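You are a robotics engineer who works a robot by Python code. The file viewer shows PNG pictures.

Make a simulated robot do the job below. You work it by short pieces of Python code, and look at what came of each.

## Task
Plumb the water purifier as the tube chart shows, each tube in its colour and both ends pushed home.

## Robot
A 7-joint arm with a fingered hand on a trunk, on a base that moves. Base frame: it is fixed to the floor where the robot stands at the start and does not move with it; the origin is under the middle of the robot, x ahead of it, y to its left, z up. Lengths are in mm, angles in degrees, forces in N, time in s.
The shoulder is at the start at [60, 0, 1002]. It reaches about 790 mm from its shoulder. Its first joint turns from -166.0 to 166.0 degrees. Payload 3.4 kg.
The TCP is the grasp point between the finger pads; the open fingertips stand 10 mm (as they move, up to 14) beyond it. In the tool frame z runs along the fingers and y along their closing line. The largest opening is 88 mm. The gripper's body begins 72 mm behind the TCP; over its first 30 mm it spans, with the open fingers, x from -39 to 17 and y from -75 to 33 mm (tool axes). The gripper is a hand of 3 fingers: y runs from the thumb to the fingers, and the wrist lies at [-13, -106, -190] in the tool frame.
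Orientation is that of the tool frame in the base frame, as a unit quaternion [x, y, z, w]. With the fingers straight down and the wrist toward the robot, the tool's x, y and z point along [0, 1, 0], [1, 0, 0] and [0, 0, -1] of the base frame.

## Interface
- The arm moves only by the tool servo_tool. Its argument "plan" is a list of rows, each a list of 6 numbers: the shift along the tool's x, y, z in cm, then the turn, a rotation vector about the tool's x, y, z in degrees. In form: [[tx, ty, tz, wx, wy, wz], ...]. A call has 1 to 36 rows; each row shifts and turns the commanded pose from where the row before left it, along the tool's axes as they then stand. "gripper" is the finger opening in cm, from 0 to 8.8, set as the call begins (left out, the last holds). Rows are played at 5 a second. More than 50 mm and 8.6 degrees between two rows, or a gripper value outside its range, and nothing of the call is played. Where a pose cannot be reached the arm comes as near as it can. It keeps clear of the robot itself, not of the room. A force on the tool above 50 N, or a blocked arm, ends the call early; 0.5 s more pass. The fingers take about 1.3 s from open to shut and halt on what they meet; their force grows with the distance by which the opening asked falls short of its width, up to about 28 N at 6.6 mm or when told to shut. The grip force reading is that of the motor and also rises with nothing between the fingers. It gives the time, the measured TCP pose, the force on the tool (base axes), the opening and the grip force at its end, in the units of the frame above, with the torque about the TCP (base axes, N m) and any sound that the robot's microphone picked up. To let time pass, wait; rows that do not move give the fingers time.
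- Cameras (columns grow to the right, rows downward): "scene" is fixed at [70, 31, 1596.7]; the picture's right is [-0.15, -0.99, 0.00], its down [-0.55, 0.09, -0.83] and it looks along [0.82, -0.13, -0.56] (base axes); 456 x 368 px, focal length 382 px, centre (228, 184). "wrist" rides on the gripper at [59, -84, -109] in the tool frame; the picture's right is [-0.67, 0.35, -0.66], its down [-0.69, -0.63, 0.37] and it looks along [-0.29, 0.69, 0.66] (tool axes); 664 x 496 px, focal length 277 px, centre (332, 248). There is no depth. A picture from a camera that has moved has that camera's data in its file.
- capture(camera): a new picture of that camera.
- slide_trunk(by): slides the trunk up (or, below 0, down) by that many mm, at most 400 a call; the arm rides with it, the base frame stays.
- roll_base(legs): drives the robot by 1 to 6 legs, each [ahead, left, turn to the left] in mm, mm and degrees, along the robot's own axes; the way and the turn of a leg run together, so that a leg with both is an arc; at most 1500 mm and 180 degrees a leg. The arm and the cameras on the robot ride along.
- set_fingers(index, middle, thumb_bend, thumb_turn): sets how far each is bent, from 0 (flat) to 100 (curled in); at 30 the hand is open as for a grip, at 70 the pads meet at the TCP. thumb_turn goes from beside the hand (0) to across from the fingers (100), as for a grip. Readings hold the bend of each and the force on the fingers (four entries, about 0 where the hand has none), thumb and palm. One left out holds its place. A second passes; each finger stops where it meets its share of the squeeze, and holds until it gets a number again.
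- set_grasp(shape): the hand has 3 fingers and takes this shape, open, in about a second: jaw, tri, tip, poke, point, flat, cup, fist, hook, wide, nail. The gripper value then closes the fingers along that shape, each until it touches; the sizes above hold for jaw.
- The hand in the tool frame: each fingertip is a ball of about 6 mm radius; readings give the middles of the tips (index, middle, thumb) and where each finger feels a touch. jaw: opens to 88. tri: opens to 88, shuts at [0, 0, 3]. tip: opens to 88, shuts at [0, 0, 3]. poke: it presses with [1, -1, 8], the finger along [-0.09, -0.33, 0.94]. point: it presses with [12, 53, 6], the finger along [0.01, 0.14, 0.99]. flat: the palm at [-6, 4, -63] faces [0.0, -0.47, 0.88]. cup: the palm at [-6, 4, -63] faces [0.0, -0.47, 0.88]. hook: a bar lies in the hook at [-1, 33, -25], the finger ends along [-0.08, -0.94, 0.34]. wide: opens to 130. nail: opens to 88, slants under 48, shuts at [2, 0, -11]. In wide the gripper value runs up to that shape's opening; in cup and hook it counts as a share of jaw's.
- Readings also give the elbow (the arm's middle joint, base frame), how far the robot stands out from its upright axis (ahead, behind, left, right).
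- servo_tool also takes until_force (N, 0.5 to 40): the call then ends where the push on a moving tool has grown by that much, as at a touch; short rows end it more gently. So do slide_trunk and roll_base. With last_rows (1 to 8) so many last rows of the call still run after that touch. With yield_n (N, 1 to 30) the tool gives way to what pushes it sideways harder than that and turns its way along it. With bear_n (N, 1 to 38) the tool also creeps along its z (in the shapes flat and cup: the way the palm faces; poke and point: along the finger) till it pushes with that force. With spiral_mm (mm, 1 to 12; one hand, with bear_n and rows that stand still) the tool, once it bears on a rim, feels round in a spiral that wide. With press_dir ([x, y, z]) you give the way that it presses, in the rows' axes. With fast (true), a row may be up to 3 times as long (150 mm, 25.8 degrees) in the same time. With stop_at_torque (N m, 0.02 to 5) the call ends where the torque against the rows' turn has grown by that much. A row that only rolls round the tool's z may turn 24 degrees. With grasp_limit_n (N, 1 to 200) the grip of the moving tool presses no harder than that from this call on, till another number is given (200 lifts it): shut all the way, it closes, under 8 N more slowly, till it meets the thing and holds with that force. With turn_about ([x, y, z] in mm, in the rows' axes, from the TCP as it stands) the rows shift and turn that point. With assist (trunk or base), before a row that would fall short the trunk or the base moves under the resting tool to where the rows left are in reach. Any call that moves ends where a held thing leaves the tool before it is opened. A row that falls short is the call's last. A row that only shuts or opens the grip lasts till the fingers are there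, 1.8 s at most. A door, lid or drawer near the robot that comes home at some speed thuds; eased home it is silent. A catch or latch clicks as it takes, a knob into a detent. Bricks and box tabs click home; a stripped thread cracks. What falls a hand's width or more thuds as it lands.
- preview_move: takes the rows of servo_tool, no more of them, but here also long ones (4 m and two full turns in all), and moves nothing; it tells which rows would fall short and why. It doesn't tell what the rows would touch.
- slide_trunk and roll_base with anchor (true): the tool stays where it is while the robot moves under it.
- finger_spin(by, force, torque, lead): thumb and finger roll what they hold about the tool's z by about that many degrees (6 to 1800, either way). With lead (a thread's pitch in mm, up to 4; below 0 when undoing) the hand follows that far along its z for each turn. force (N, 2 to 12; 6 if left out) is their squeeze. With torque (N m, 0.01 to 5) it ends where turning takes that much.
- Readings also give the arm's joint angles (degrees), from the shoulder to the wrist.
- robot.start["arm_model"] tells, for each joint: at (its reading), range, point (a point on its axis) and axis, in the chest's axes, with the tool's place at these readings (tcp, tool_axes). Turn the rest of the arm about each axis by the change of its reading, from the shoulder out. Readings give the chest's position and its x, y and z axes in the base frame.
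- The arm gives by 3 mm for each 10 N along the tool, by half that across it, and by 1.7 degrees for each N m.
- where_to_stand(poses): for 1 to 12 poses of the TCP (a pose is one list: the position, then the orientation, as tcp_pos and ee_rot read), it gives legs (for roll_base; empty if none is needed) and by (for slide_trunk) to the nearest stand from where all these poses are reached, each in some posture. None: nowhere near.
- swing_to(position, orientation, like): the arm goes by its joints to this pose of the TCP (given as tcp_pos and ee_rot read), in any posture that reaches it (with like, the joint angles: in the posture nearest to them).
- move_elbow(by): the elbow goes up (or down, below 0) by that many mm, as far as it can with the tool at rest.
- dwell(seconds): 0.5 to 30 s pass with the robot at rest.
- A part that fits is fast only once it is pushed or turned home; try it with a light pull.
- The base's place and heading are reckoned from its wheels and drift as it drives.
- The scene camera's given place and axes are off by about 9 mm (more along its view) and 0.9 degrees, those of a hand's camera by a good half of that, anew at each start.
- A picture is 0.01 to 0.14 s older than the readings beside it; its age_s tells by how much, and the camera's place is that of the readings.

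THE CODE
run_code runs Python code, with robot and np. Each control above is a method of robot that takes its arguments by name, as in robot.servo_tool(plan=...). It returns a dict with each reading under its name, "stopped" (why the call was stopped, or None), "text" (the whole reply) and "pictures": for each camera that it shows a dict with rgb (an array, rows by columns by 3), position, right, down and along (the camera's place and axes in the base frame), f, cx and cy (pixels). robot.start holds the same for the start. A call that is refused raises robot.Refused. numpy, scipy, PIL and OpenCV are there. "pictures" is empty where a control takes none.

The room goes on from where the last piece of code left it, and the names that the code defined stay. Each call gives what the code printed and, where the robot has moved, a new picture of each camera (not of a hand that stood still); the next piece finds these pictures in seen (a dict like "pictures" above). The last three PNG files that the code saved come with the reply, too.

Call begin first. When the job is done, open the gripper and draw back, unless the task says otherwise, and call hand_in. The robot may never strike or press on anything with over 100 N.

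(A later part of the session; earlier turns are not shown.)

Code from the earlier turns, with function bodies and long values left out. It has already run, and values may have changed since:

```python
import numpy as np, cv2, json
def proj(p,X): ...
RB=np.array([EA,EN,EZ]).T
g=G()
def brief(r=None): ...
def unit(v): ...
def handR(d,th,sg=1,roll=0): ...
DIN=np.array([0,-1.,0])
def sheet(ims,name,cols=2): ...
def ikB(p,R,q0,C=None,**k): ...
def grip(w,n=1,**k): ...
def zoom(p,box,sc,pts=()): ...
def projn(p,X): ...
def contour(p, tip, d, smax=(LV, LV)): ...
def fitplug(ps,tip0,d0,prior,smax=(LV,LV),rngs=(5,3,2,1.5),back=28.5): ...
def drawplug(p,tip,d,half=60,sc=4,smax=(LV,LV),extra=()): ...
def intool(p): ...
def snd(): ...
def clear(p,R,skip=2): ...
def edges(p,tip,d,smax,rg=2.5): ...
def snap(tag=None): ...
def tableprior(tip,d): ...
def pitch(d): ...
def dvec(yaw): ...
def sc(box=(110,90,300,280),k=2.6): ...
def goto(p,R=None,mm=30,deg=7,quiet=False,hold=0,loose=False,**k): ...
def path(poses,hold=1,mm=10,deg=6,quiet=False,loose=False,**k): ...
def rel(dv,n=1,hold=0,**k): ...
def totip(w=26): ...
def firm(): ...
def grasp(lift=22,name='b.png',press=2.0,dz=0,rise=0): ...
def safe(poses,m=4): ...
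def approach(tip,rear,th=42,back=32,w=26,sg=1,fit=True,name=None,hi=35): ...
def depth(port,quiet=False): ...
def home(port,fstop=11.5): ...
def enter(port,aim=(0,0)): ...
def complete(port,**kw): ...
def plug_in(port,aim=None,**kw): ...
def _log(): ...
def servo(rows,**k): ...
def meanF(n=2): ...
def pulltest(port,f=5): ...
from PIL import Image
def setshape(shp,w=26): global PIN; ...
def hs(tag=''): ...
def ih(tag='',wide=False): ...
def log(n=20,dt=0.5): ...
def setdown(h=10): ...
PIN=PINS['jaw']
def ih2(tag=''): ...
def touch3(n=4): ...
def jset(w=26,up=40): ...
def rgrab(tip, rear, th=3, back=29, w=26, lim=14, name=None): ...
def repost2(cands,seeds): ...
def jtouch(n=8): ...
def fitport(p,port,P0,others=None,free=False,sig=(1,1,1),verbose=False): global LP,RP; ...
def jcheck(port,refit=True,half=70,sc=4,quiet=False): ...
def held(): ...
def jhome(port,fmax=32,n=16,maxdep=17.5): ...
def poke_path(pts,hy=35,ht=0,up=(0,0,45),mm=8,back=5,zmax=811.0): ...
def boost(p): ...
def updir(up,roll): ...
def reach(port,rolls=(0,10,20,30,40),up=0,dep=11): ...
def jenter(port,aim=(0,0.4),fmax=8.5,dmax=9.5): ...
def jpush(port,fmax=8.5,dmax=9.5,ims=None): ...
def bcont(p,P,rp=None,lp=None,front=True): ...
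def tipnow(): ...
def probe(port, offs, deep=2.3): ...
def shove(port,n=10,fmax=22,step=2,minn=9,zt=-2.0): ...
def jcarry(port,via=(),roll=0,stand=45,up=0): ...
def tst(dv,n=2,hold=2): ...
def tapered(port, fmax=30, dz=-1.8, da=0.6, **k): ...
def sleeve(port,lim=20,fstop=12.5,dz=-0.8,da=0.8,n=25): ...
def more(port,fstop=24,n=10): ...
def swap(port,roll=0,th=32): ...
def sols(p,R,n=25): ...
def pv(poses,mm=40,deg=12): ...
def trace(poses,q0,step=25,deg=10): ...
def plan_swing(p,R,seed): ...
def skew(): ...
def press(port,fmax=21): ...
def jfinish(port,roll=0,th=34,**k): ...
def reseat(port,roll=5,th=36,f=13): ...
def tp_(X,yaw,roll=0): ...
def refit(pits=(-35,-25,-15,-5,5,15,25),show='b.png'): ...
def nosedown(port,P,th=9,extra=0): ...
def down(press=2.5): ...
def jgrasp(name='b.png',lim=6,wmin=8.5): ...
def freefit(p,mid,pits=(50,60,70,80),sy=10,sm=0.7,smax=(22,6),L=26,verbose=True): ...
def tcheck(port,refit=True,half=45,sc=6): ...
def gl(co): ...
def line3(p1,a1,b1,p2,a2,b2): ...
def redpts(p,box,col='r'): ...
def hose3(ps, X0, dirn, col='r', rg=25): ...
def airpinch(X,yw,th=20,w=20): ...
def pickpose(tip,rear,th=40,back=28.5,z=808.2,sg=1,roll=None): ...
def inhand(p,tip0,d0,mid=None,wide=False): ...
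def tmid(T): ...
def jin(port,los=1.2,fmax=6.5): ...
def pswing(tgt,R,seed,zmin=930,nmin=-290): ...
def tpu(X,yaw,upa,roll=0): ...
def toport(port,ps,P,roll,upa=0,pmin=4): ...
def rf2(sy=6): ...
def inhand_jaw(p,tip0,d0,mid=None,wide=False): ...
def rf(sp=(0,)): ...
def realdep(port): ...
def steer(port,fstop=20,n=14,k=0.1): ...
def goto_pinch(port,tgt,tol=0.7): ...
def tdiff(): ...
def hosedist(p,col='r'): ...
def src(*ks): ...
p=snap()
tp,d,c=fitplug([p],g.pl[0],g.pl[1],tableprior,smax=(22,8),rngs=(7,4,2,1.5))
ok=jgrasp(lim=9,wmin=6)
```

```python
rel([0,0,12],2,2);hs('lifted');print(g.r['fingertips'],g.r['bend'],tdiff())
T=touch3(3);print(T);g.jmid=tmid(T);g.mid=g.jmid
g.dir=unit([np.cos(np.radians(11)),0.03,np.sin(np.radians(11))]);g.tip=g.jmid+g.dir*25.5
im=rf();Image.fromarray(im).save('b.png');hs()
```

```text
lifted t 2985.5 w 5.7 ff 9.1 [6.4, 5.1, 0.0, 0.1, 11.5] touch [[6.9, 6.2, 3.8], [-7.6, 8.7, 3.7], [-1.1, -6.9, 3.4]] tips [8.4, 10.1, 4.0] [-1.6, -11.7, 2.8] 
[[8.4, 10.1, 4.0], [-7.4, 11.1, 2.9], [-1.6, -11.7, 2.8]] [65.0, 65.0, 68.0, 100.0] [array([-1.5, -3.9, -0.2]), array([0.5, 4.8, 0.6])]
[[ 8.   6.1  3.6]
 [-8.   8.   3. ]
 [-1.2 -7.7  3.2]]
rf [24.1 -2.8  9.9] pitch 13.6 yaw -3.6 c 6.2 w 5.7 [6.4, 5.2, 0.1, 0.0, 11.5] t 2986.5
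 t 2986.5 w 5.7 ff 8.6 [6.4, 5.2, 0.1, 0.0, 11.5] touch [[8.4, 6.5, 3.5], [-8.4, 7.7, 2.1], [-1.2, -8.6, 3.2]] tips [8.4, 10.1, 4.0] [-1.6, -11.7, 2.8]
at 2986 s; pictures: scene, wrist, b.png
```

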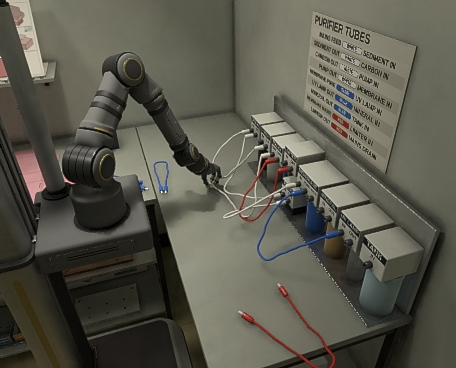

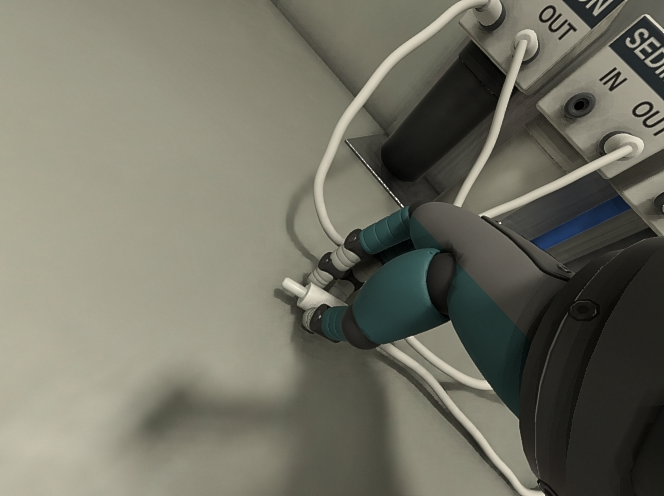

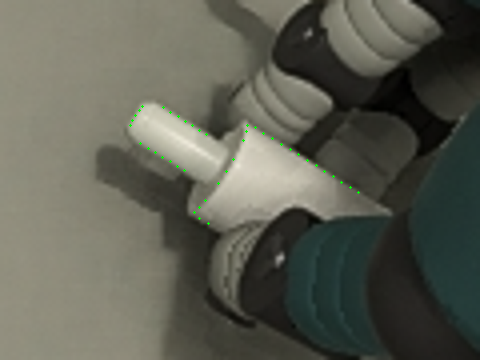

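```python
def tdist():
    F_=np.array(g.r['fingertips']);return round(float((F_[0,1]+F_[1,1])/2-F_[2,1] if g.r['shape'] in('tri','jaw') else F_[0,1]-F_[2,1]),1)
def held():
    t=g.r.get('touch');return bool(t and t[2] and (t[0] or t[1]) and tdist()>18)
P=np.array([-34.9,-368,959.])
ps=[tpu((-6,-182,850),103,18,0),tpu((-14,-205,905),72,25,2)]
path(safe(ps),mm=12,deg=5,hold=1,quiet=True);im=rf();print(tdist(),tdiff());brief();Image.fromarray(im).save('b.png')
```

```text
rf [24.1 -3.2 10.1] pitch 13.9 yaw -4.2 c 9.4 w 5.6 [5.9, 5.9, 0.0, 0.1, 11.4] t 2989.5
21.3 [array([-1. , -4.6, -0.2]), array([ 1. ,  3. , -0.4])]
t 2989.5 B [ -39.5 -199.6  898.4] F [ 0.3 -0.5 -0.4] w 5.6 ff 9.1 q [-49.  27. -22. 136.  -1. -30.  70.]
at 2990 s; pictures: scene, wrist, b.png
```

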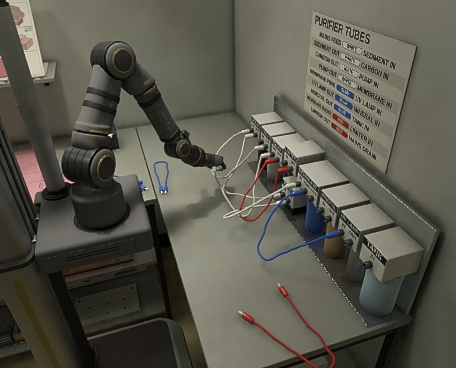

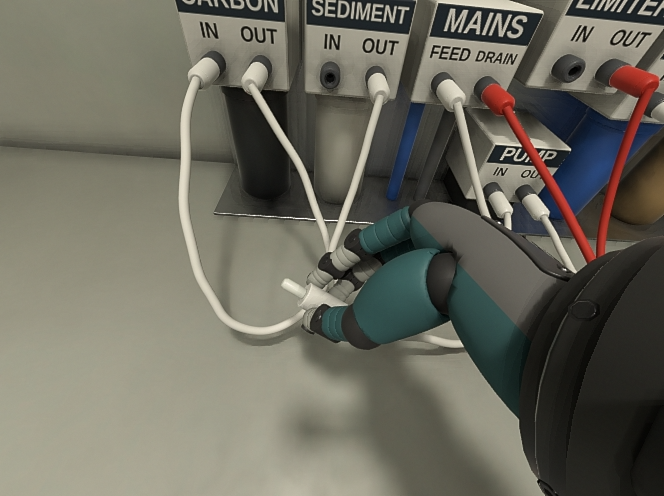

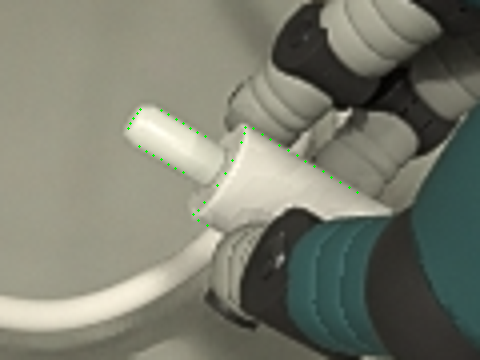

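```python
ps=[tpu((-24,-245,950),38,25,5),tpu((-32,-290,968),10,18,7),tpu(P+[0,40,3],0,8,8)]
ok=toport('Si',ps,P,8,3);print(ok,tdist(),tdiff());brief()
```

```text
rf [22.7 -2.  11.6] pitch 17.6 yaw -0.6 c 10.8 w 4.9 [6.0, 5.3, 0.1, 0.0, 11.3] t 2993.4
located [ -35.3 -368.2  959.9]
off [-0.3 14.8  3.2] dir [-0.1  6.3] | hand [22.7 -2.2 10.3] 14.4 c 16.9 | P [ -35.3 -367.2  957.5] 14.5 | F [-0.1  0.  -0.2] ff 8.5 w 4.4 
True 22.1 [array([ 0.2, -3.1,  0.1]), array([0.2, 3.5, 1. ])]
t 2996.3 B [ -38.  -327.5  962.1] F [-0.1  0.  -0.2] w 4.4 ff 8.5 q [-69.  80. -84.  64.  47.  76. 108.]
at 2997 s; pictures: scene, wrist, b.png
```

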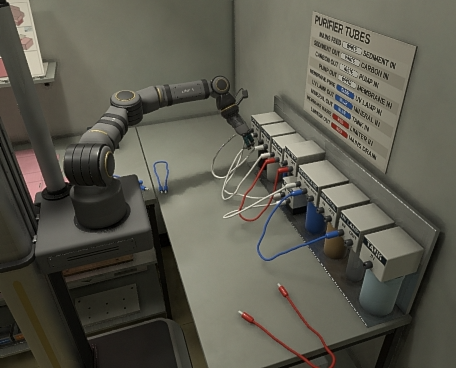

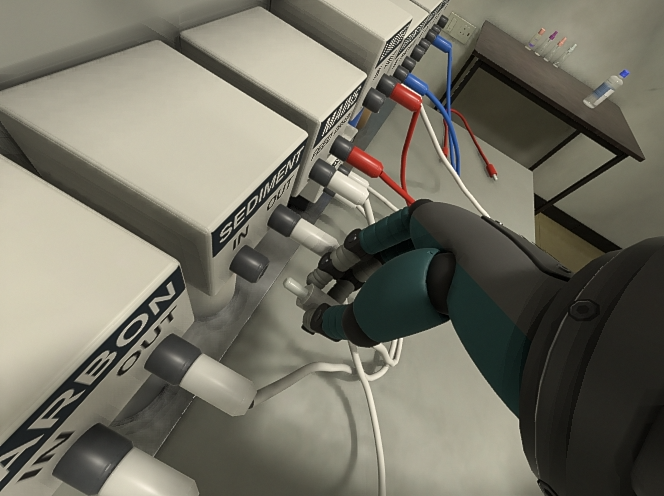

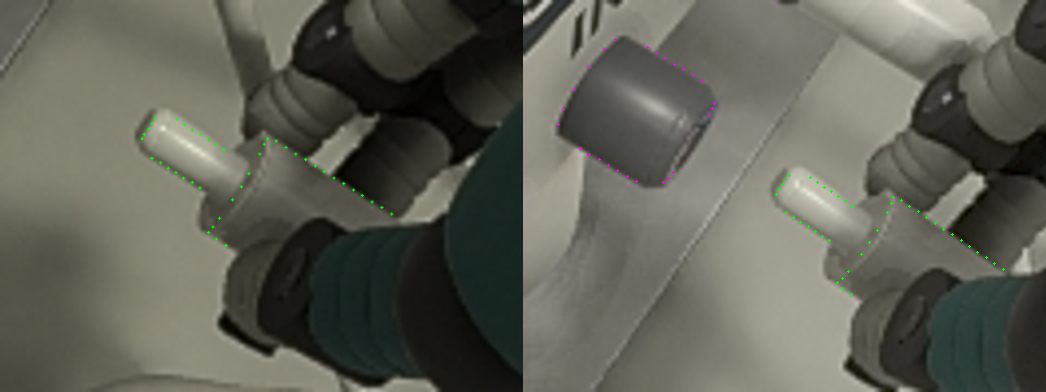

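```python
p=snap();ims=[]
for pt in (8,14,20,27):
    c,t_,d_=freefit(p,g.jmid,pits=[pt],sy=4,L=24.5,smax=(20,4),verbose=False);print(pt,round(c,1),t_,pitch(d_),round(d_[1]*57.3,1))
    ims.append(drawplug(boost(intool(p)),t_,d_,half=45,sc=6,smax=(20,4)))
sheet(ims,'a.png',2);print(g.r['touch'],g.r['fingertips'])
```

```text
8 27.4 [23.2  2.1  9.2] 11.3 8.7
14 15.6 [22.9 -0.4 11.5] 16.4 3.8
20 15.6 [22.9 -0.4 11.6] 16.4 3.8
27 15.8 [22.9 -0.4 11.6] 16.4 3.8
[[8.5, 5.9, 3.5], [-7.4, 8.5, 3.9], [-0.9, -8.0, 3.5]] [[8.3, 9.0, 3.4], [-8.0, 12.3, 5.1], [-1.1, -11.5, 2.5]]
at 2998 s; pictures: a.png
```

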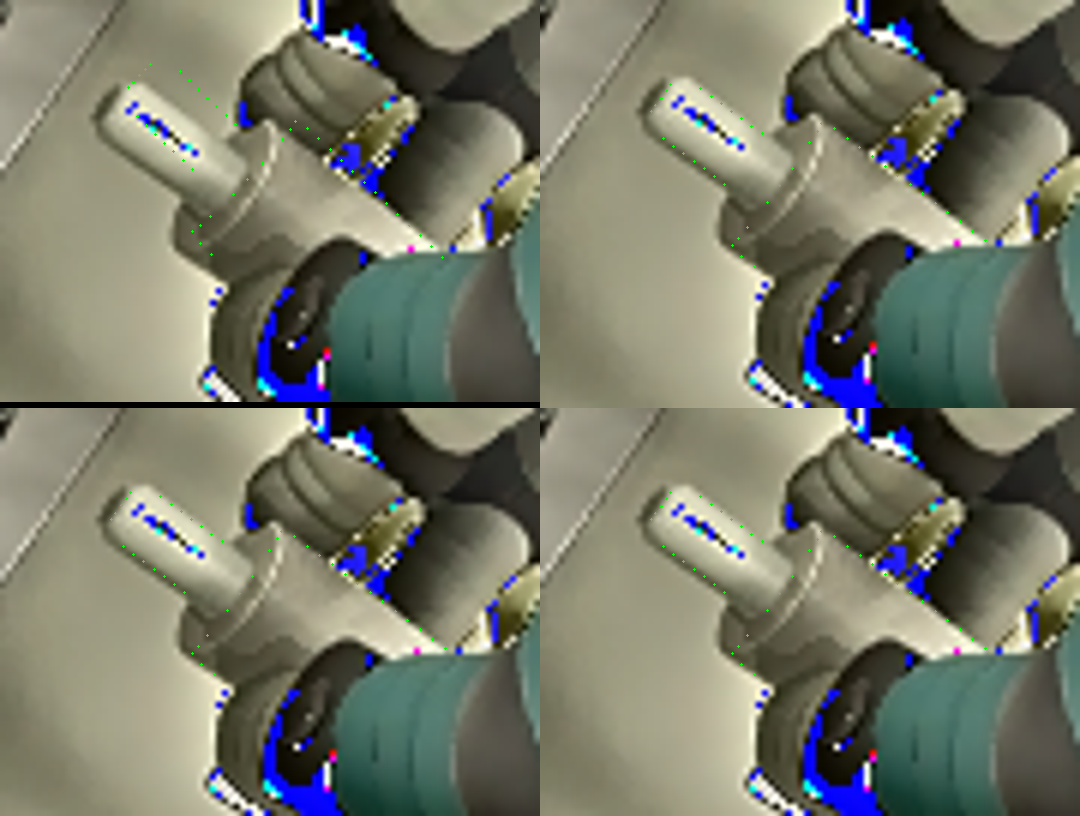

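```python
def fyaw():
    F_=np.array(g.r['fingertips']);return float(np.arctan2(F_[0,1]-F_[1,1],F_[0,0]-F_[1,0]))
def rf3(show=None,pits=(0,8,16),p=None):
    p=p or snap();g.jyaw=np.sin(fyaw());F_=np.array(g.r['fingertips']);m=((F_[0]+F_[1])/2+F_[2])/2;g.jmid=np.array([m[0],m[1],g.jmid[2]])
    c,t_,d_=freefit(p,g.jmid,pits=list(pits),sy=1.5,L=25,smax=(20,4),verbose=False);g.c=c
    if c<18: g.tip,g.dir=t_,d_
    print('rf3',t_,'pitch',pitch(d_),'yaw',round(d_[1]*57.3,1),'fyaw',round(fyaw()*57.3,1),'c',round(c,1),'td',tdist(),g.r['finger forces'][:5],'t',g.r['time'])
    im=drawplug(intool(p),t_,d_,half=50,sc=5,smax=(20,4))
    if show: Image.fromarray(im).save(show)
    return im
rf3('a.png',p=p)
for upa in (3,8):
    e=tpu(P+[0,-10,0],0,upa,8);q,er,_=ikB(e[0],e[1],g.r['joint angles']);print(upa,er,q.round(0),clear(*e))
```

```text
rf3 [23.4 -2.1  9.6] pitch 12.0 yaw 0.0 fyaw -11.4 c 13.3 td 22.1 [6.0, 5.3, 0.0, 0.0, 11.3] t 2996.3
3 0.0017967412851484315 [-49.  67. -46.  44.  10.  79. 120.] (0.1, 2, 31)
8 0.001302431708867381 [-55.  65. -50.  54.  10.  71. 123.] (-2.3, 2, 31)
at 2998 s; pictures: a.png
```

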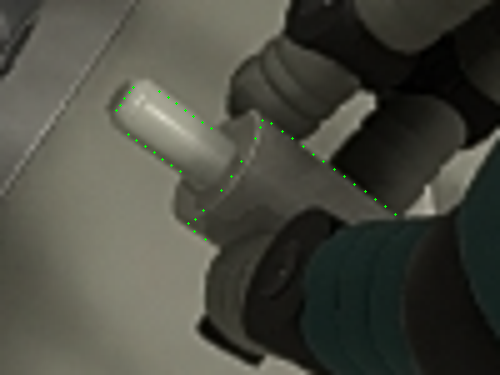

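```python
def rf3(show=None,pits=(0,8,16),p=None,sy=1.5):
    p=p or snap();jy=np.sin(fyaw());F_=np.array(g.r['fingertips']);m=((F_[0]+F_[1])/2+F_[2])/2;mid=np.array([m[0],m[1],g.jmid[2]]);q_=boost(intool(p));res=[]
    def pr(tip,d):
        c=tip+d*((mid-tip)@d);return np.concatenate([(c-mid)/np.array([.6,.6,1.0]),[(d[1]-jy)*57.3/sy]])
    for pit in pits:
        d=unit([np.cos(np.radians(pit)),jy,np.sin(np.radians(pit))])
        t1,d1,c=fitplug([q_],mid+d*25,d,pr,smax=(20,4),rngs=(4,2.5,1.5))
        e,gm=edges(q_,t1,d1,(20,4),rg=0.8);c+=np.sum(1-np.clip(gm/30,0,1));res.append((c,t1,d1))
    res.sort(key=lambda x:x[0]);c,t_,d_=res[0];g.c=c;g.jyaw=jy;g.jmid=mid
    if c<20: g.tip,g.dir=t_,d_
    print('rf3',t_,'pitch',pitch(d_),'yaw',round(d_[1]*57.3,1),'fyaw',round(fyaw()*57.3,1),'c',[round(r[0],1) for r in res],'td',tdist(),g.r['finger forces'][:5],'t',g.r['time'])
    im=drawplug(intool(p),t_,d_,half=50,sc=6,smax=(20,4))
    if show: Image.fromarray(im).save(show)
    return im
rf3('a.png',p=p)
for upa in (0,5):
  for roll in (0,8):
    e=tpu(P+[0,-8,0],0,upa,roll);q,er,_=ikB(e[0],e[1],g.r['joint angles']);print(upa,roll,round(er,1),q.round(0),clear(*e))
```

```text
rf3 [25.9 -6.5  3.7] pitch -3.5 yaw -10.9 fyaw -11.4 c [np.float64(11.9), np.float64(14.1), np.float64(14.8)] td 22.1 [6.0, 5.3, 0.0, 0.0, 11.3] t 2996.3
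0 0 61.4 [-42.  80. -68.  24.  34. 107. 113.] (-9.4, 13, 4)
0 8 50.4 [-39.  78. -64.  24.  37. 107. 112.] (-3.5, 13, 4)
5 0 48.4 [-43.  80. -67.  24.  33. 106. 117.] (2.7, 13, 4)
5 8 34.7 [-40.  77. -61.  24.  34. 103. 116.] (-0.5, 2, 31)
at 2998 s; pictures: a.png
```

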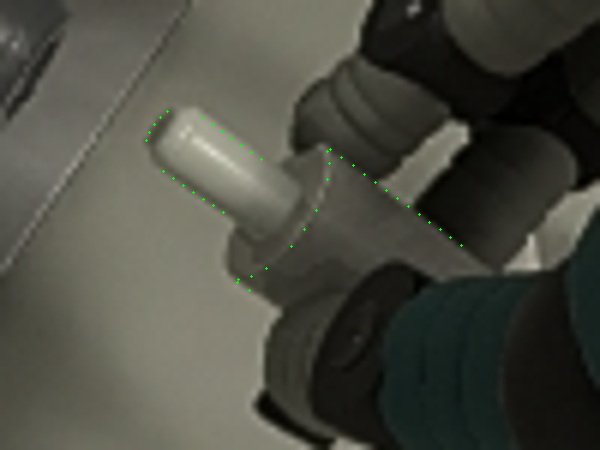

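```python
def jc2(port,refit=True,half=60,sc=5):
    p=snap()
    if refit: rf3(p=p,pits=(pitch(g.dir),pitch(g.dir)+6))
    P_,x,cp=fitport(p,port,g.P0,sig=(1.5,1.5,1.5))
    if cp>22: P_=g.P
    t,R=p['tool'];tip=t+R@g.tip;F=np.array(g.r.get('mean force',g.r['force']))@RB
    print('   off',tip-P_,'dir',(R@g.dir*57.3)[[0,2]],'gripoff',t+R@g.jmid-P_,'| P',P_,round(cp,1),'| F',F,snd() or '')
    cc=proj(p,tip-R@g.dir*4);box=(int(cc[0]-half),int(cc[1]-half*0.7),int(cc[0]+half),int(cc[1]+half*0.7));im=zoom(p,box,sc)
    im=np.clip(255*(im/255.)**0.7,0,255).astype(np.uint8).copy()
    for uv in (projn(p,contour(p,tip,R@g.dir,(20,4))[0])+0.5-box[:2])*sc-0.5: cv2.circle(im,(int(round(uv[0])),int(round(uv[1]))),1,(0,255,0),-1)
    for uv in (projn(p,g.pX)+0.5-box[:2])*sc-0.5: cv2.circle(im,(int(round(uv[0])),int(round(uv[1]))),1,(255,0,255),-1)
    g.P=P_;g.off=tip-P_;g.F=F;g.goff=t+R@g.jmid-P_;return im
R=handR(DIN,8,1,8);Pn=np.array([-35.2,-367.6,958.6])
e=Pn+[0,-8+25,0]-R@g.jmid;q,er,_=ikB(e,R,g.r['joint angles']);print(er,q.round(0),clear(e,R))
goto(Pn+[0,9,0]-R@g.tip,R,mm=5,deg=3,hold=1,quiet=True);im=jc2('Si');Image.fromarray(im).save('a.png');brief()
```

```text
0.0016209812909460644 [-39.  77. -46.  20.  15.  95. 117.] (0.2, 2, 31)
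rf3 [25.6 -6.5  3.5] pitch -4.3 yaw -10.4 fyaw -9.6 c [np.float64(11.7), np.float64(12.8)] td 21.3 [5.6, 4.7, 0.0, 0.0, 10.6] t 2999.0
   off [-0.5  7.   1.2] dir [ 8.5 13.5] gripoff [-6.  32.4 -3. ] | P [ -34.2 -367.8  957.7] 4.0 | F [-0.3  0.7  0.6] 
t 2999.0 B [ -41.  -334.9  957.8] F [-0.3  0.7  0.6] w 3.9 ff 9.4 q [-54.  80. -80.  43.  46.  90. 105.]
at 2999 s; pictures: scene, wrist, a.png
```

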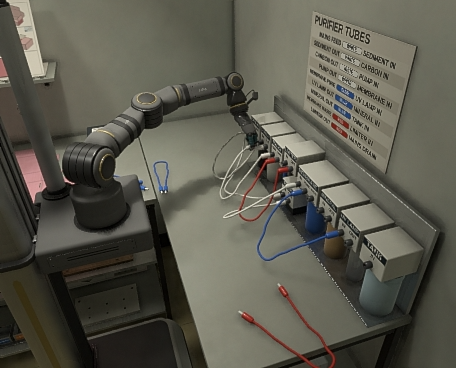

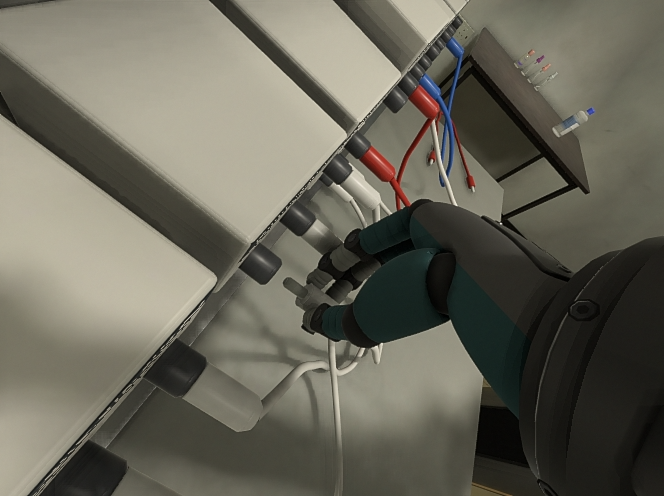

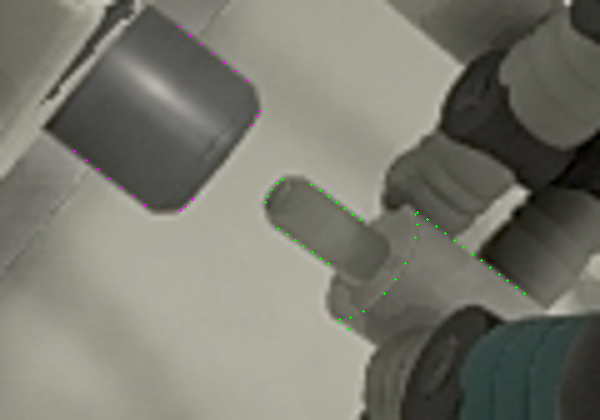

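```python
A=np.array([0.95,0,1.6]);ims=[]
rel(A+[0,2,0]-g.off,2,1);ims.append(jc2('Si'))
rel((A+[0,0,0]-g.off)*[0.7,1,0.7],1,2);ims.append(jc2('Si',refit=False))
for i in range(4):
    if g.F[1]>2.2 or not held(): break
    rel([0,-1.3,0],1,2);ims.append(jc2('Si',refit=False))
sheet(ims[-6:],'a.png',3);hs()
```

```text
rf3 [25.6 -6.8  2.9] pitch -6.1 yaw -11.4 fyaw -11.2 c [np.float64(11.9), np.float64(12.3)] td 21.8 [5.3, 5.3, 0.0, 0.1, 10.3] t 3000.5
   off [1.3 2.5 3.1] dir [ 9.3 15.3] gripoff [-4.5 28.1 -1.8] | P [ -34.8 -367.2  957.6] 2.5 | F [-0.2  1.3  0.6] 
   off [1.7 1.1 3.1] dir [ 9.  15.1] gripoff [-4.  26.8 -1.8] | P [ -35.6 -368.2  957.6] 2.5 | F [0.1 6.  0.6] 
 t 3001.3 w 4.6 ff 8.9 [5.7, 10.1, 0.0, 0.1, 10.8] touch [[8.3, 5.8, 5.1], [-3.6, 27.7, -6.7], [-1.1, -7.8, 4.1]] tips [7.9, 9.0, 3.8] [-2.5, -10.5, 3.2]
at 3001 s; pictures: scene, wrist, a.png
```

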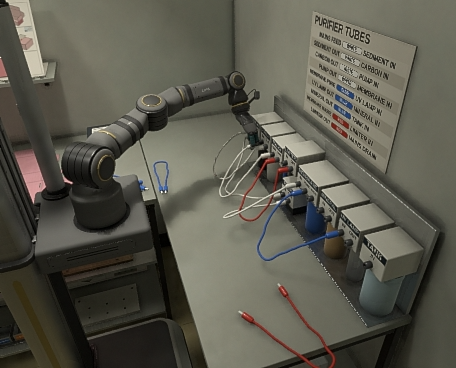

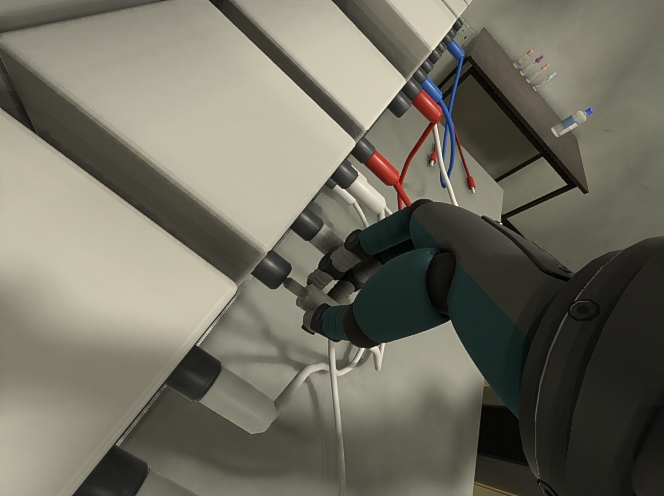

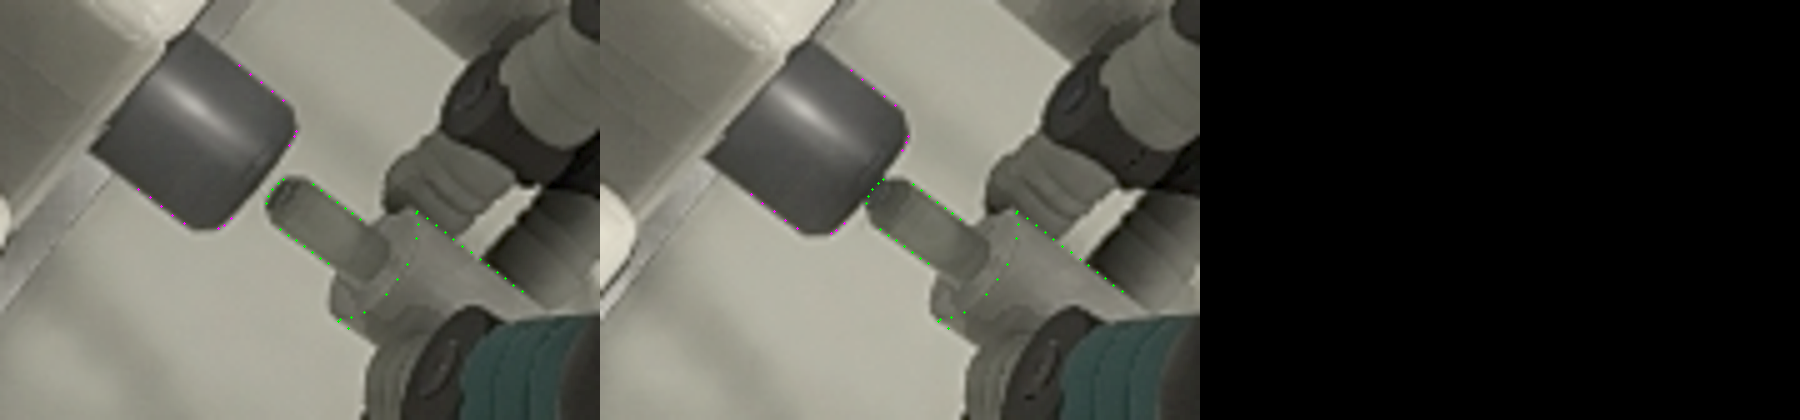

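```python
rel([0,4,0],1,1);hs()
Pn=np.array([-35.2,-367.8,957.6])+A
for hy in (0,-5,-9):
  for th in (5,8,12):
    for roll in (8,14):
        R=handR(dvec(hy),th,1,roll);e=Pn+[0,-7,0]-R@g.tip;q,er,pts=ikB(e,R,[-45,75,-55,35,20,90,115])
        print(hy,th,roll,'err',round(er,1),'q4',q[3].round(0),'q6',q[5].round(0),'dir',(R@g.dir*57.3)[[0,2]].round(0),clear(e,R),'mid contact',(e+R@[-3.6,27.7,-6.7]-Pn).round(1))
```

```text
t 3002.2 w 3.3 ff 7.0 [4.8, 4.5, 0.0, 0.0, 9.2] touch [[8.2, 5.7, 4.5], [-8.3, 8.4, 4.2], [-1.0, -7.5, 3.7]] tips [7.9, 9.0, 3.8] [-2.3, -12.4, 2.9] 
0 5 8 err 2.4 q4 14.0 q6 99.0 dir [10. 12.] (-2.7, 2, 31) mid contact [-35.2  22.9   2.1]
0 5 14 err 0.0 q4 32.0 q6 88.0 dir [ 8. 13.] (-6.7, 2, 31) mid contact [-35.2  22.9  -1.6]
0 8 8 err 0.0 q4 30.0 q6 89.0 dir [ 9. 15.] (-4.0, 2, 31) mid contact [-34.9  23.2   0.6]
0 8 14 err 0.0 q4 41.0 q6 82.0 dir [ 8. 16.] (-8.0, 2, 31) mid contact [-34.8  23.2  -3.1]
0 12 8 err 0.0 q4 42.0 q6 82.0 dir [ 9. 19.] (-5.8, 2, 31) mid contact [-34.6  23.5  -1.5]
0 12 14 err 0.0 q4 49.0 q6 76.0 dir [ 7. 20.] (-9.8, 2, 31) mid contact [-34.3  23.5  -5.1]
-5 5 8 err 12.6 q4 7.0 q6 104.0 dir [ 5. 12.] (-2.7, 2, 31) mid contact [-32.4  25.9   2.1]
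-5 5 14 err 0.0 q4 20.0 q6 96.0 dir [ 4. 13.] (-6.7, 2, 31) mid contact [-32.4  25.9  -1.6]
-5 8 8 err 2.3 q4 14.0 q6 99.0 dir [ 5. 15.] (-4.0, 2, 31) mid contact [-32.2  26.2   0.6]
-5 8 14 err 0.0 q4 34.0 q6 87.0 dir [ 3. 16.] (-8.0, 2, 31) mid contact [-32.   26.2  -3.1]
-5 12 8 err 0.0 q4 33.0 q6 88.0 dir [ 4. 19.] (-5.8, 2, 31) mid contact [-31.8  26.4  -1.5]
-5 12 14 err 0.0 q4 44.0 q6 81.0 dir [ 2. 20.] (-9.8, 2, 31) mid contact [-31.5  26.4  -5.1]
-9 5 8 err 20.2 q4 3.0 q6 108.0 dir [ 1. 12.] (-2.7, 2, 31) mid contact [-30.   28.    2.1]
-9 5 14 err 4.4 q4 9.0 q6 102.0 dir [-0. 13.] (-6.7, 2, 31) mid contact [-30.1  28.   -1.6]
-9 8 8 err 10.7 q4 9.0 q6 103.0 dir [ 1. 15.] (-4.0, 2, 31) mid contact [-29.8  28.3   0.6]
-9 8 14 err 0.0 q4 26.0 q6 93.0 dir [-1. 16.] (-8.0, 2, 31) mid contact [-29.6  28.3  -3.1]
-9 12 8 err 0.0 q4 19.0 q6 97.0 dir [ 0. 19.] (-5.8, 2, 31) mid contact [-29.4  28.6  -1.5]
-9 12 14 err 0.0 q4 38.0 q6 85.0 dir [-2. 20.] (-9.8, 2, 31) mid contact [-29.1  28.5  -5.1]
at 3003 s; pictures: scene, wrist
```

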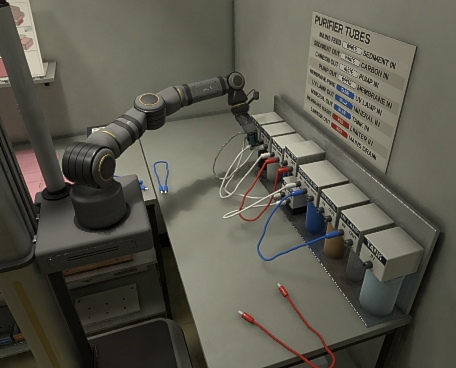

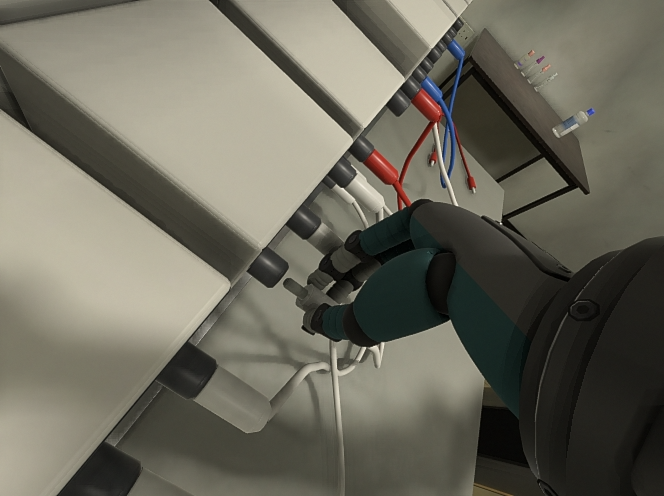

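```python
R=handR(dvec(-7),8,1,8);ims=[]
goto(Pn+[0,5,0]-R@g.tip,R,mm=4,deg=3,hold=1,quiet=True);ims.append(jc2('Si'))
rel((A+[0,1.5,0]-g.off),1,1);ims.append(jc2('Si',refit=False))
rel((A+[0,0,0]-g.off)*[0.6,1,0.6],1,1);ims.append(jc2('Si',refit=False))
for i in range(4):
    if g.F[1]>2.2 or not held(): break
    rel([0,-1.3,0],1,2);ims.append(jc2('Si',refit=False))
sheet(ims[-6:],'a.png',3);hs();brief()
```

```text
rf3 [22.6 -2.9 -3.8] pitch -20.8 yaw -4.8 fyaw -5.3 c [np.float64(29.1), np.float64(29.5)] td 22.2 [4.4, 3.7, 0.1, 0.1, 8.4] t 3004.7
   off [2.1 5.9 1.6] dir [ 2.9 15.1] gripoff [-0.8 32.3 -3.3] | P [ -34.6 -366.9  957.9] 2.2 | F [ 0.3 -0.2 -0.5] 
   off [0.6 1.4 0.7] dir [ 2.9 15.1] gripoff [-2.3 27.7 -4.2] | P [ -34.2 -366.7  958.5] 3.0 | F [ 0.6 -0.2 -0.4] 
   off [0.4 0.5 1. ] dir [ 2.9 15.1] gripoff [-2.5 26.8 -3.9] | P [ -35.5 -367.9  957.8] 2.7 | F [ 0.  -0.4 -0.6] 
   off [ 0.2 -0.2  1.4] dir [ 2.9 15.2] gripoff [-2.7 26.2 -3.6] | P [ -34.9 -367.6  959.3] 2.1 | F [ 0.1 -0.  -0.1] 
   off [-0.1 -0.8  1.5] dir [ 2.9 15.2] gripoff [-2.9 25.6 -3.4] | P [ -35.7 -368.1  957.9] 3.2 | F [-0.2  0.1 -0.3] 
   off [-0.  -0.8  1.5] dir [ 2.9 15.2] gripoff [-2.9 25.6 -3.4] | P [ -35.7 -368.1  957.8] 3.1 | F [-0.2 -0.9  0. ] 
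   off [-0.7 -1.3  2.1] dir [ 2.7 15.3] gripoff [-3.5 25.1 -2.9] | P [ -34.3 -366.3  957.1] 5.5 | F [ 0.3  0.6 -0.1] 
 t 3010.7 w 4.3 ff 5.9 [5.1, 3.1, 0.1, 0.0, 7.5] touch [[7.2, 6.4, 5.0], [-7.7, 7.4, 6.8], [-1.3, -7.3, 5.6]] tips [7.9, 8.8, 3.0] [-1.6, -11.3, 2.7] 
t 3010.7 B [ -38.5 -341.3  957.4] F [1.6 0.4 0.1] w 4.3 ff 5.9 q [-40.  81. -68.  18.  38. 100. 120.]
at 3011 s; pictures: scene, wrist, a.png
```

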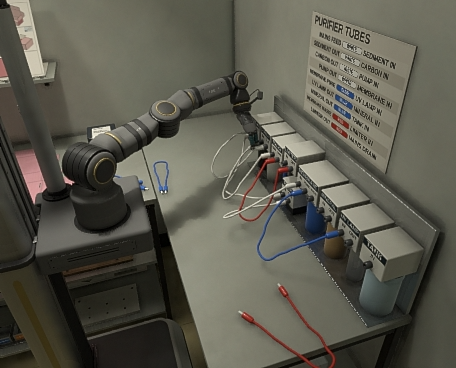

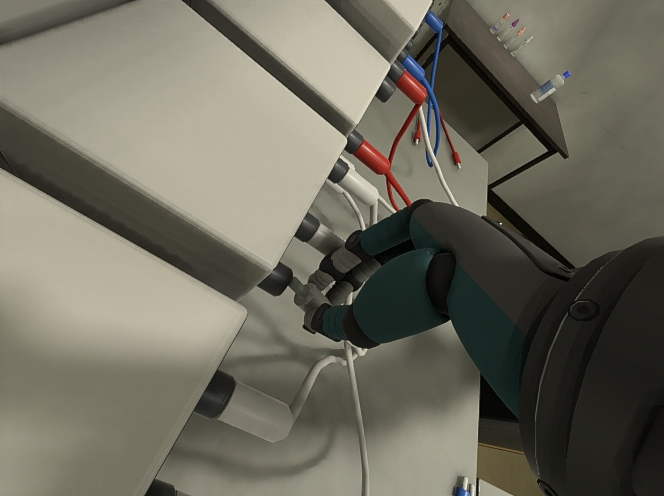

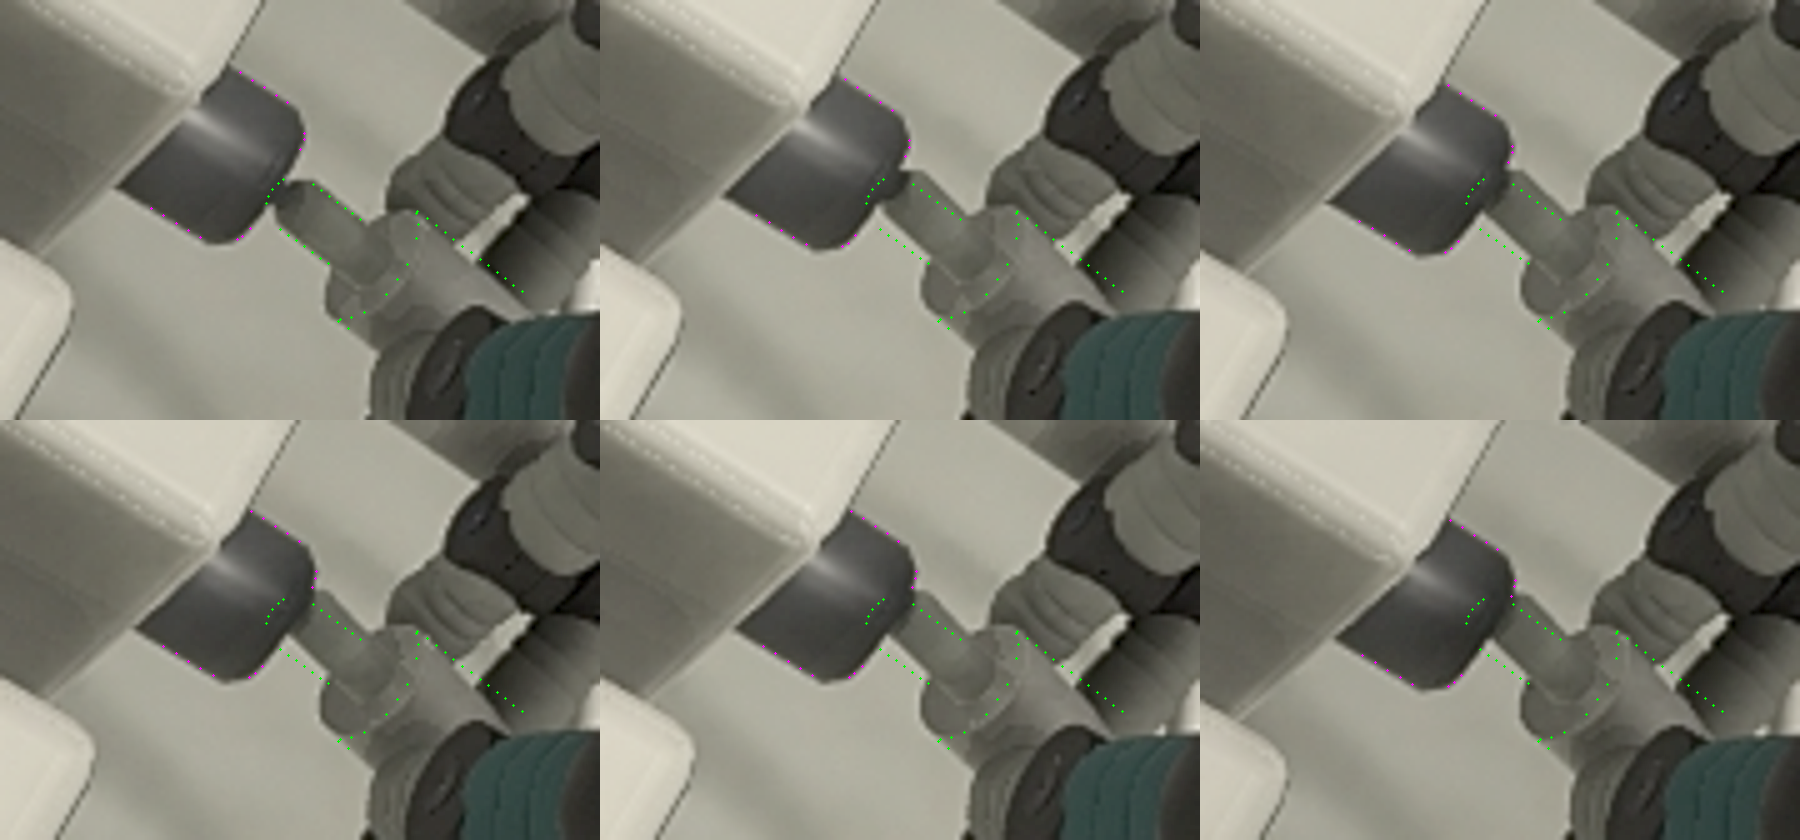

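```python
def hp(X,yaw,th,roll=0):
    R=handR(dvec(yaw),th,1,roll);return (np.array(X,float)-R@PIN,R)
ps=[hp((-38,-315,955),0,16,8),hp((-42,-255,925),30,20,4),hp((-48,-185,865),70,15,0),hp((-50,-160,826),95,6,0)]
path(ps,mm=16,deg=6,hold=0,quiet=True);hs();brief()
if held(): rel([0,0,-20],8,0,until_force=1.8);hs()
p=snap();Image.fromarray(zoom(p,(230,215,400,345),4)).save('a.png')
```

```text
t 3011.9 B [ -39.3 -325.   957.7] F [-0.3 -0.4 -0.2] w 0.1 ff 3.9 q [-62.  74. -71.  55.  35.  80. 111.] STOP:stopped in row 4: the held thing left the tool; the commanded pose is now the measured one
Traceback (most recent call last):
  File "code363", line 4, in <module>
    path(ps,mm=16,deg=6,hold=0,quiet=True);hs();brief()
    ~~~~^^^^^^^^^^^^^^^^^^^^^^^^^^^^^^^^^^
  File "code78", line 19, in path
    _play(rows+[[0]*6]*hold,k);_verify(p0,R0,k,quiet,loose)
                               ~~~~~~~^^^^^^^^^^^^^^^^^^^^^
  File "code78", line 7, in _verify
    raise Short('fell short by %s, %.1f deg: %s'%(p1-p,er,g.r['text'][-250:]))
Short: fell short by [  11.  -164.5  128.7], 97.8 deg: [613.0, 275.0, 350.0, 268.0]
chest position: [931.9, 313.1, 1109.5]
chest axes: [[0.1694, -0.9855, -0.0006], [0.9855, 0.1694, -0.0011], [0.0012, -0.0004, 1.0]]
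stopped in row 4: the held thing left the tool; the commanded pose is now the measured one
at 3012 s; pictures: scene, wrist
```

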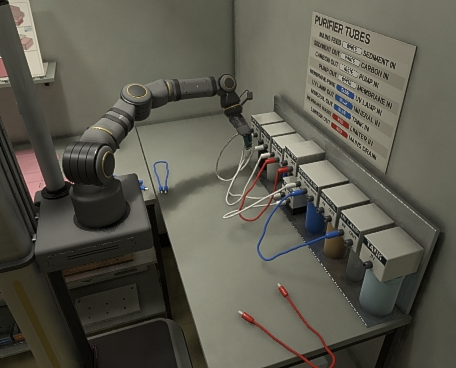

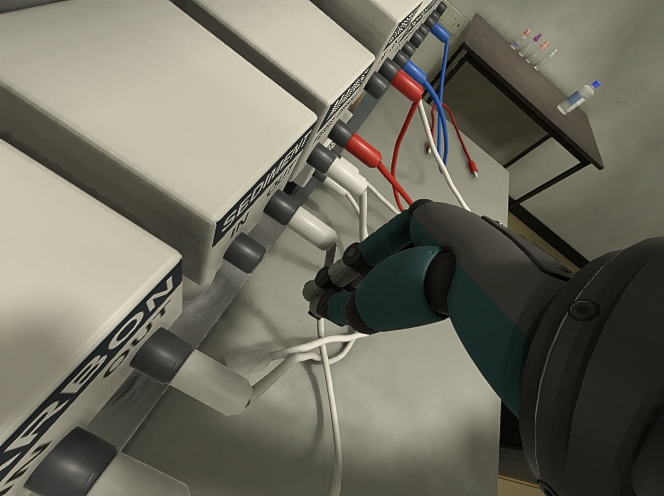

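```python
print(g.falls);_log()
grip(25,1,grasp_limit_n=200);path([hp((-40,-270,975),10,22,5),hp((-70,-200,960),45,25,0)],mm=20,hold=2,quiet=True)
p=snap();Image.fromarray(cv2.resize(p['rgb'],None,fx=1.8,fy=1.8,interpolation=cv2.INTER_CUBIC)).save('a.png');Image.fromarray(sc((190,110,320,240),6)).save('b.png');hs()
```

```text
['red in transit 10cm', 'red at Dr 14cm', 'red at Dr again 14cm', 'Lo hose taut 13N', 'white at Si 14cm', 'Fe plug levered 22N']
 t 3017.9 w 24.2 ff 0.1 [0.1, 0.1, 0.0, 0.0, 0.0] touch None tips [6.9, 17.5, 2.6] [0.2, -19.2, 2.4]
at 3018 s; pictures: scene, wrist, a.png, b.png
```

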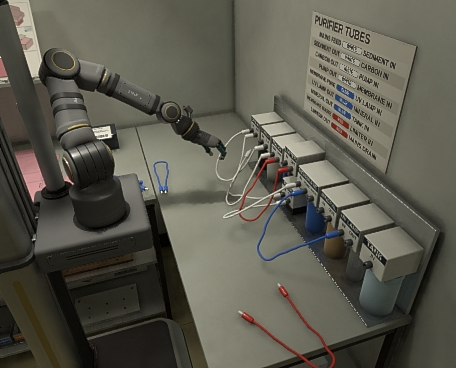

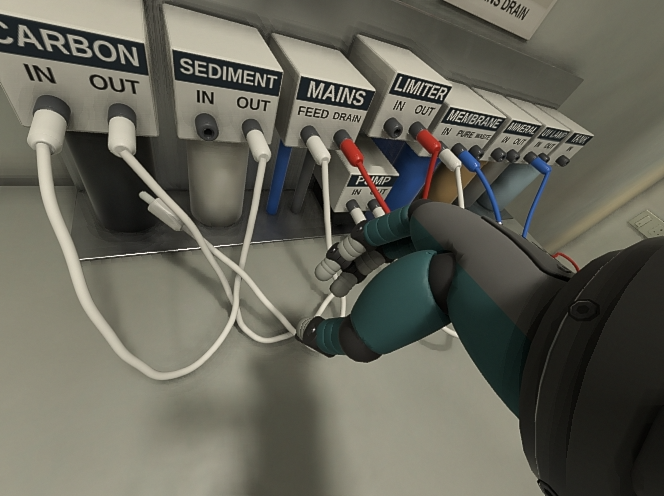

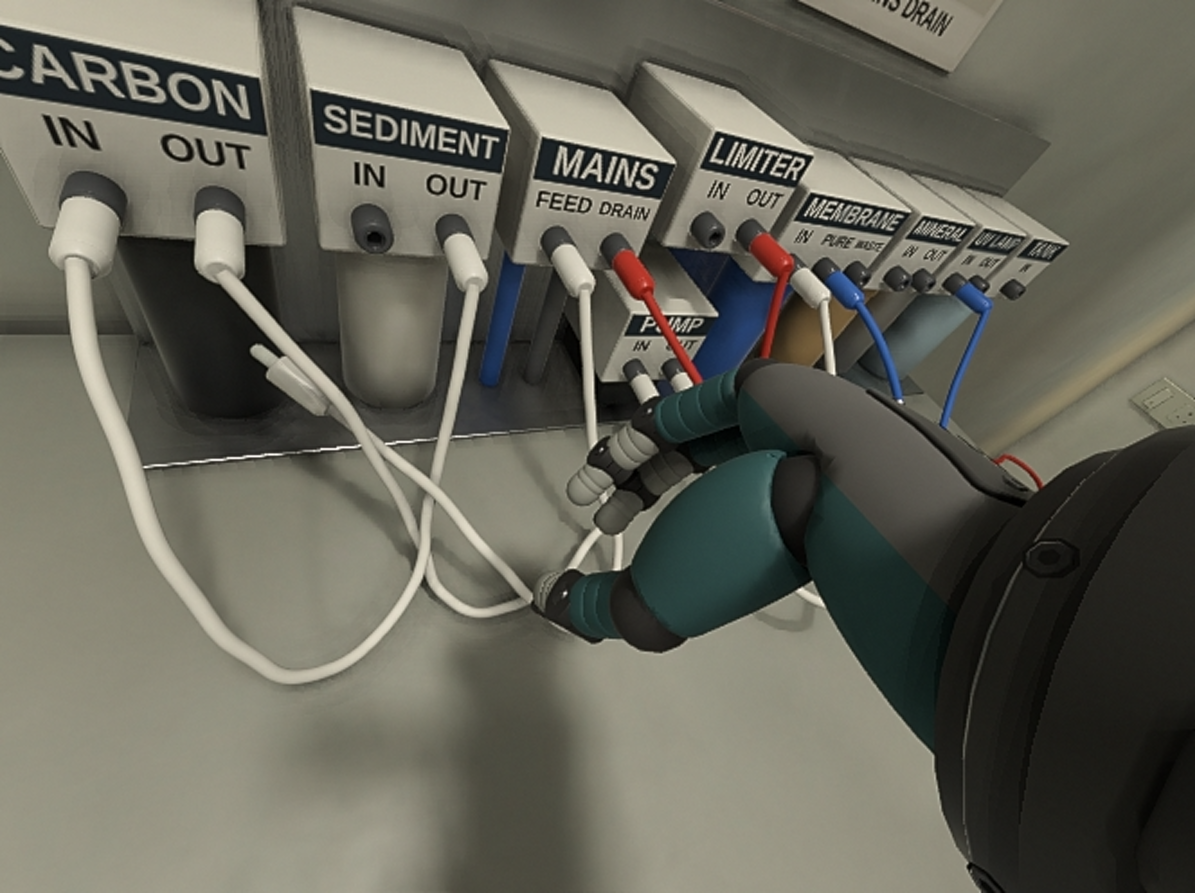

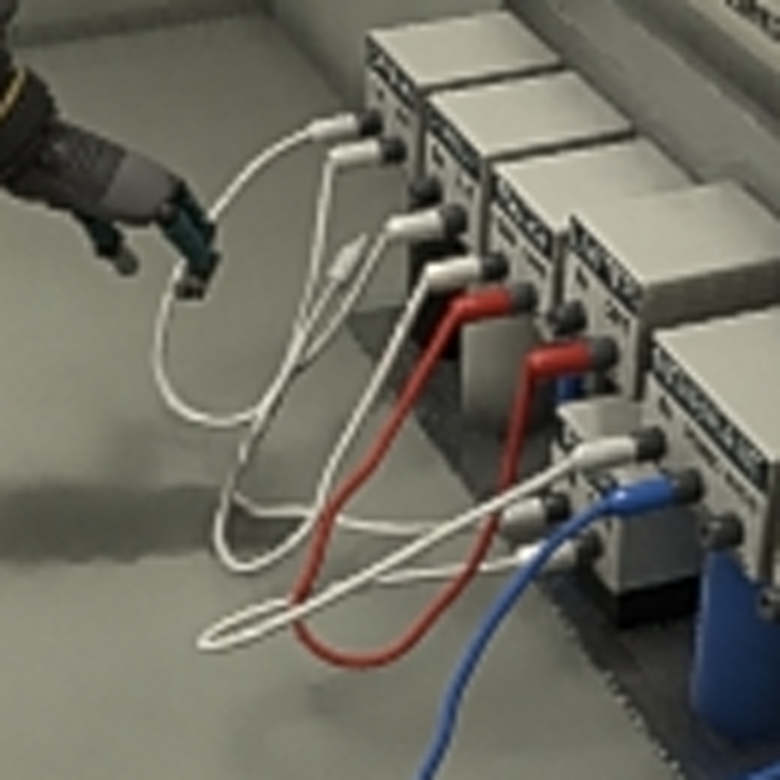

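```python
g.falls.append('white at Si again, dropped ~7cm onto other hose')
p1=g.last
path([hp((-160,-170,950),45,25,0)],mm=20,hold=2,quiet=True);p2=snap()
path([hp((-150,-190,915),5,35,0)],mm=20,hold=2,quiet=True);p3=snap()
Image.fromarray(cv2.resize(p2['rgb'],None,fx=1.8,fy=1.8,interpolation=cv2.INTER_CUBIC)).save('a.png');Image.fromarray(cv2.resize(p3['rgb'],None,fx=1.8,fy=1.8,interpolation=cv2.INTER_CUBIC)).save('b.png');brief()
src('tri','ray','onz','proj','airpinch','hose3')
```

```text
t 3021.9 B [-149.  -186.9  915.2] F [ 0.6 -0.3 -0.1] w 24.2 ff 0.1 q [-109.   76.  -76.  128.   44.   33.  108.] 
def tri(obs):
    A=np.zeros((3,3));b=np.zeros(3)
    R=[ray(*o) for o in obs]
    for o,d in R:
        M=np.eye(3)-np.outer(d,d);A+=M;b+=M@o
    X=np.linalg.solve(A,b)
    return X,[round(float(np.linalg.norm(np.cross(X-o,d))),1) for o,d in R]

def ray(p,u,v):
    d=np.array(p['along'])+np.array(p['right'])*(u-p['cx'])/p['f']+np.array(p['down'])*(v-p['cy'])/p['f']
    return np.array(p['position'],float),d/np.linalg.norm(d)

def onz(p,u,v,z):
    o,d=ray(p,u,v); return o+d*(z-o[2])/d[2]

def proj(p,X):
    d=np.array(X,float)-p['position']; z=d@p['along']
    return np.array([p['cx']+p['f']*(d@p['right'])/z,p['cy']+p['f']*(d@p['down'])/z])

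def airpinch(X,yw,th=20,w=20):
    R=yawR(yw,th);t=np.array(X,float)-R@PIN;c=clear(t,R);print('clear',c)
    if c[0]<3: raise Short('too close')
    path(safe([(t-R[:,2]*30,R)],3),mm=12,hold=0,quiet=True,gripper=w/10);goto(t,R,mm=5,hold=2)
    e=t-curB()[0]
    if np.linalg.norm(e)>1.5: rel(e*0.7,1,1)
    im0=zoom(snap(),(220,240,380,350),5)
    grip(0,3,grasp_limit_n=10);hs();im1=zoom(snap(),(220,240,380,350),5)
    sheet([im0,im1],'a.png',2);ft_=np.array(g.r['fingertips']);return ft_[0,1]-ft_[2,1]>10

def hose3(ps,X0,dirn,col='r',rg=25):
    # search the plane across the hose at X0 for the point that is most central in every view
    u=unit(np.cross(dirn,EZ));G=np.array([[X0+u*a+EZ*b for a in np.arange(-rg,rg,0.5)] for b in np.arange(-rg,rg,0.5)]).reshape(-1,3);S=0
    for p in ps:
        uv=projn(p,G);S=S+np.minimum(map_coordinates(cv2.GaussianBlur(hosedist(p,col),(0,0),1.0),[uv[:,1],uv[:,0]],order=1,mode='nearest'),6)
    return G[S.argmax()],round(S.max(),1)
at 3022 s; pictures: scene, wrist, a.png, b.png
```

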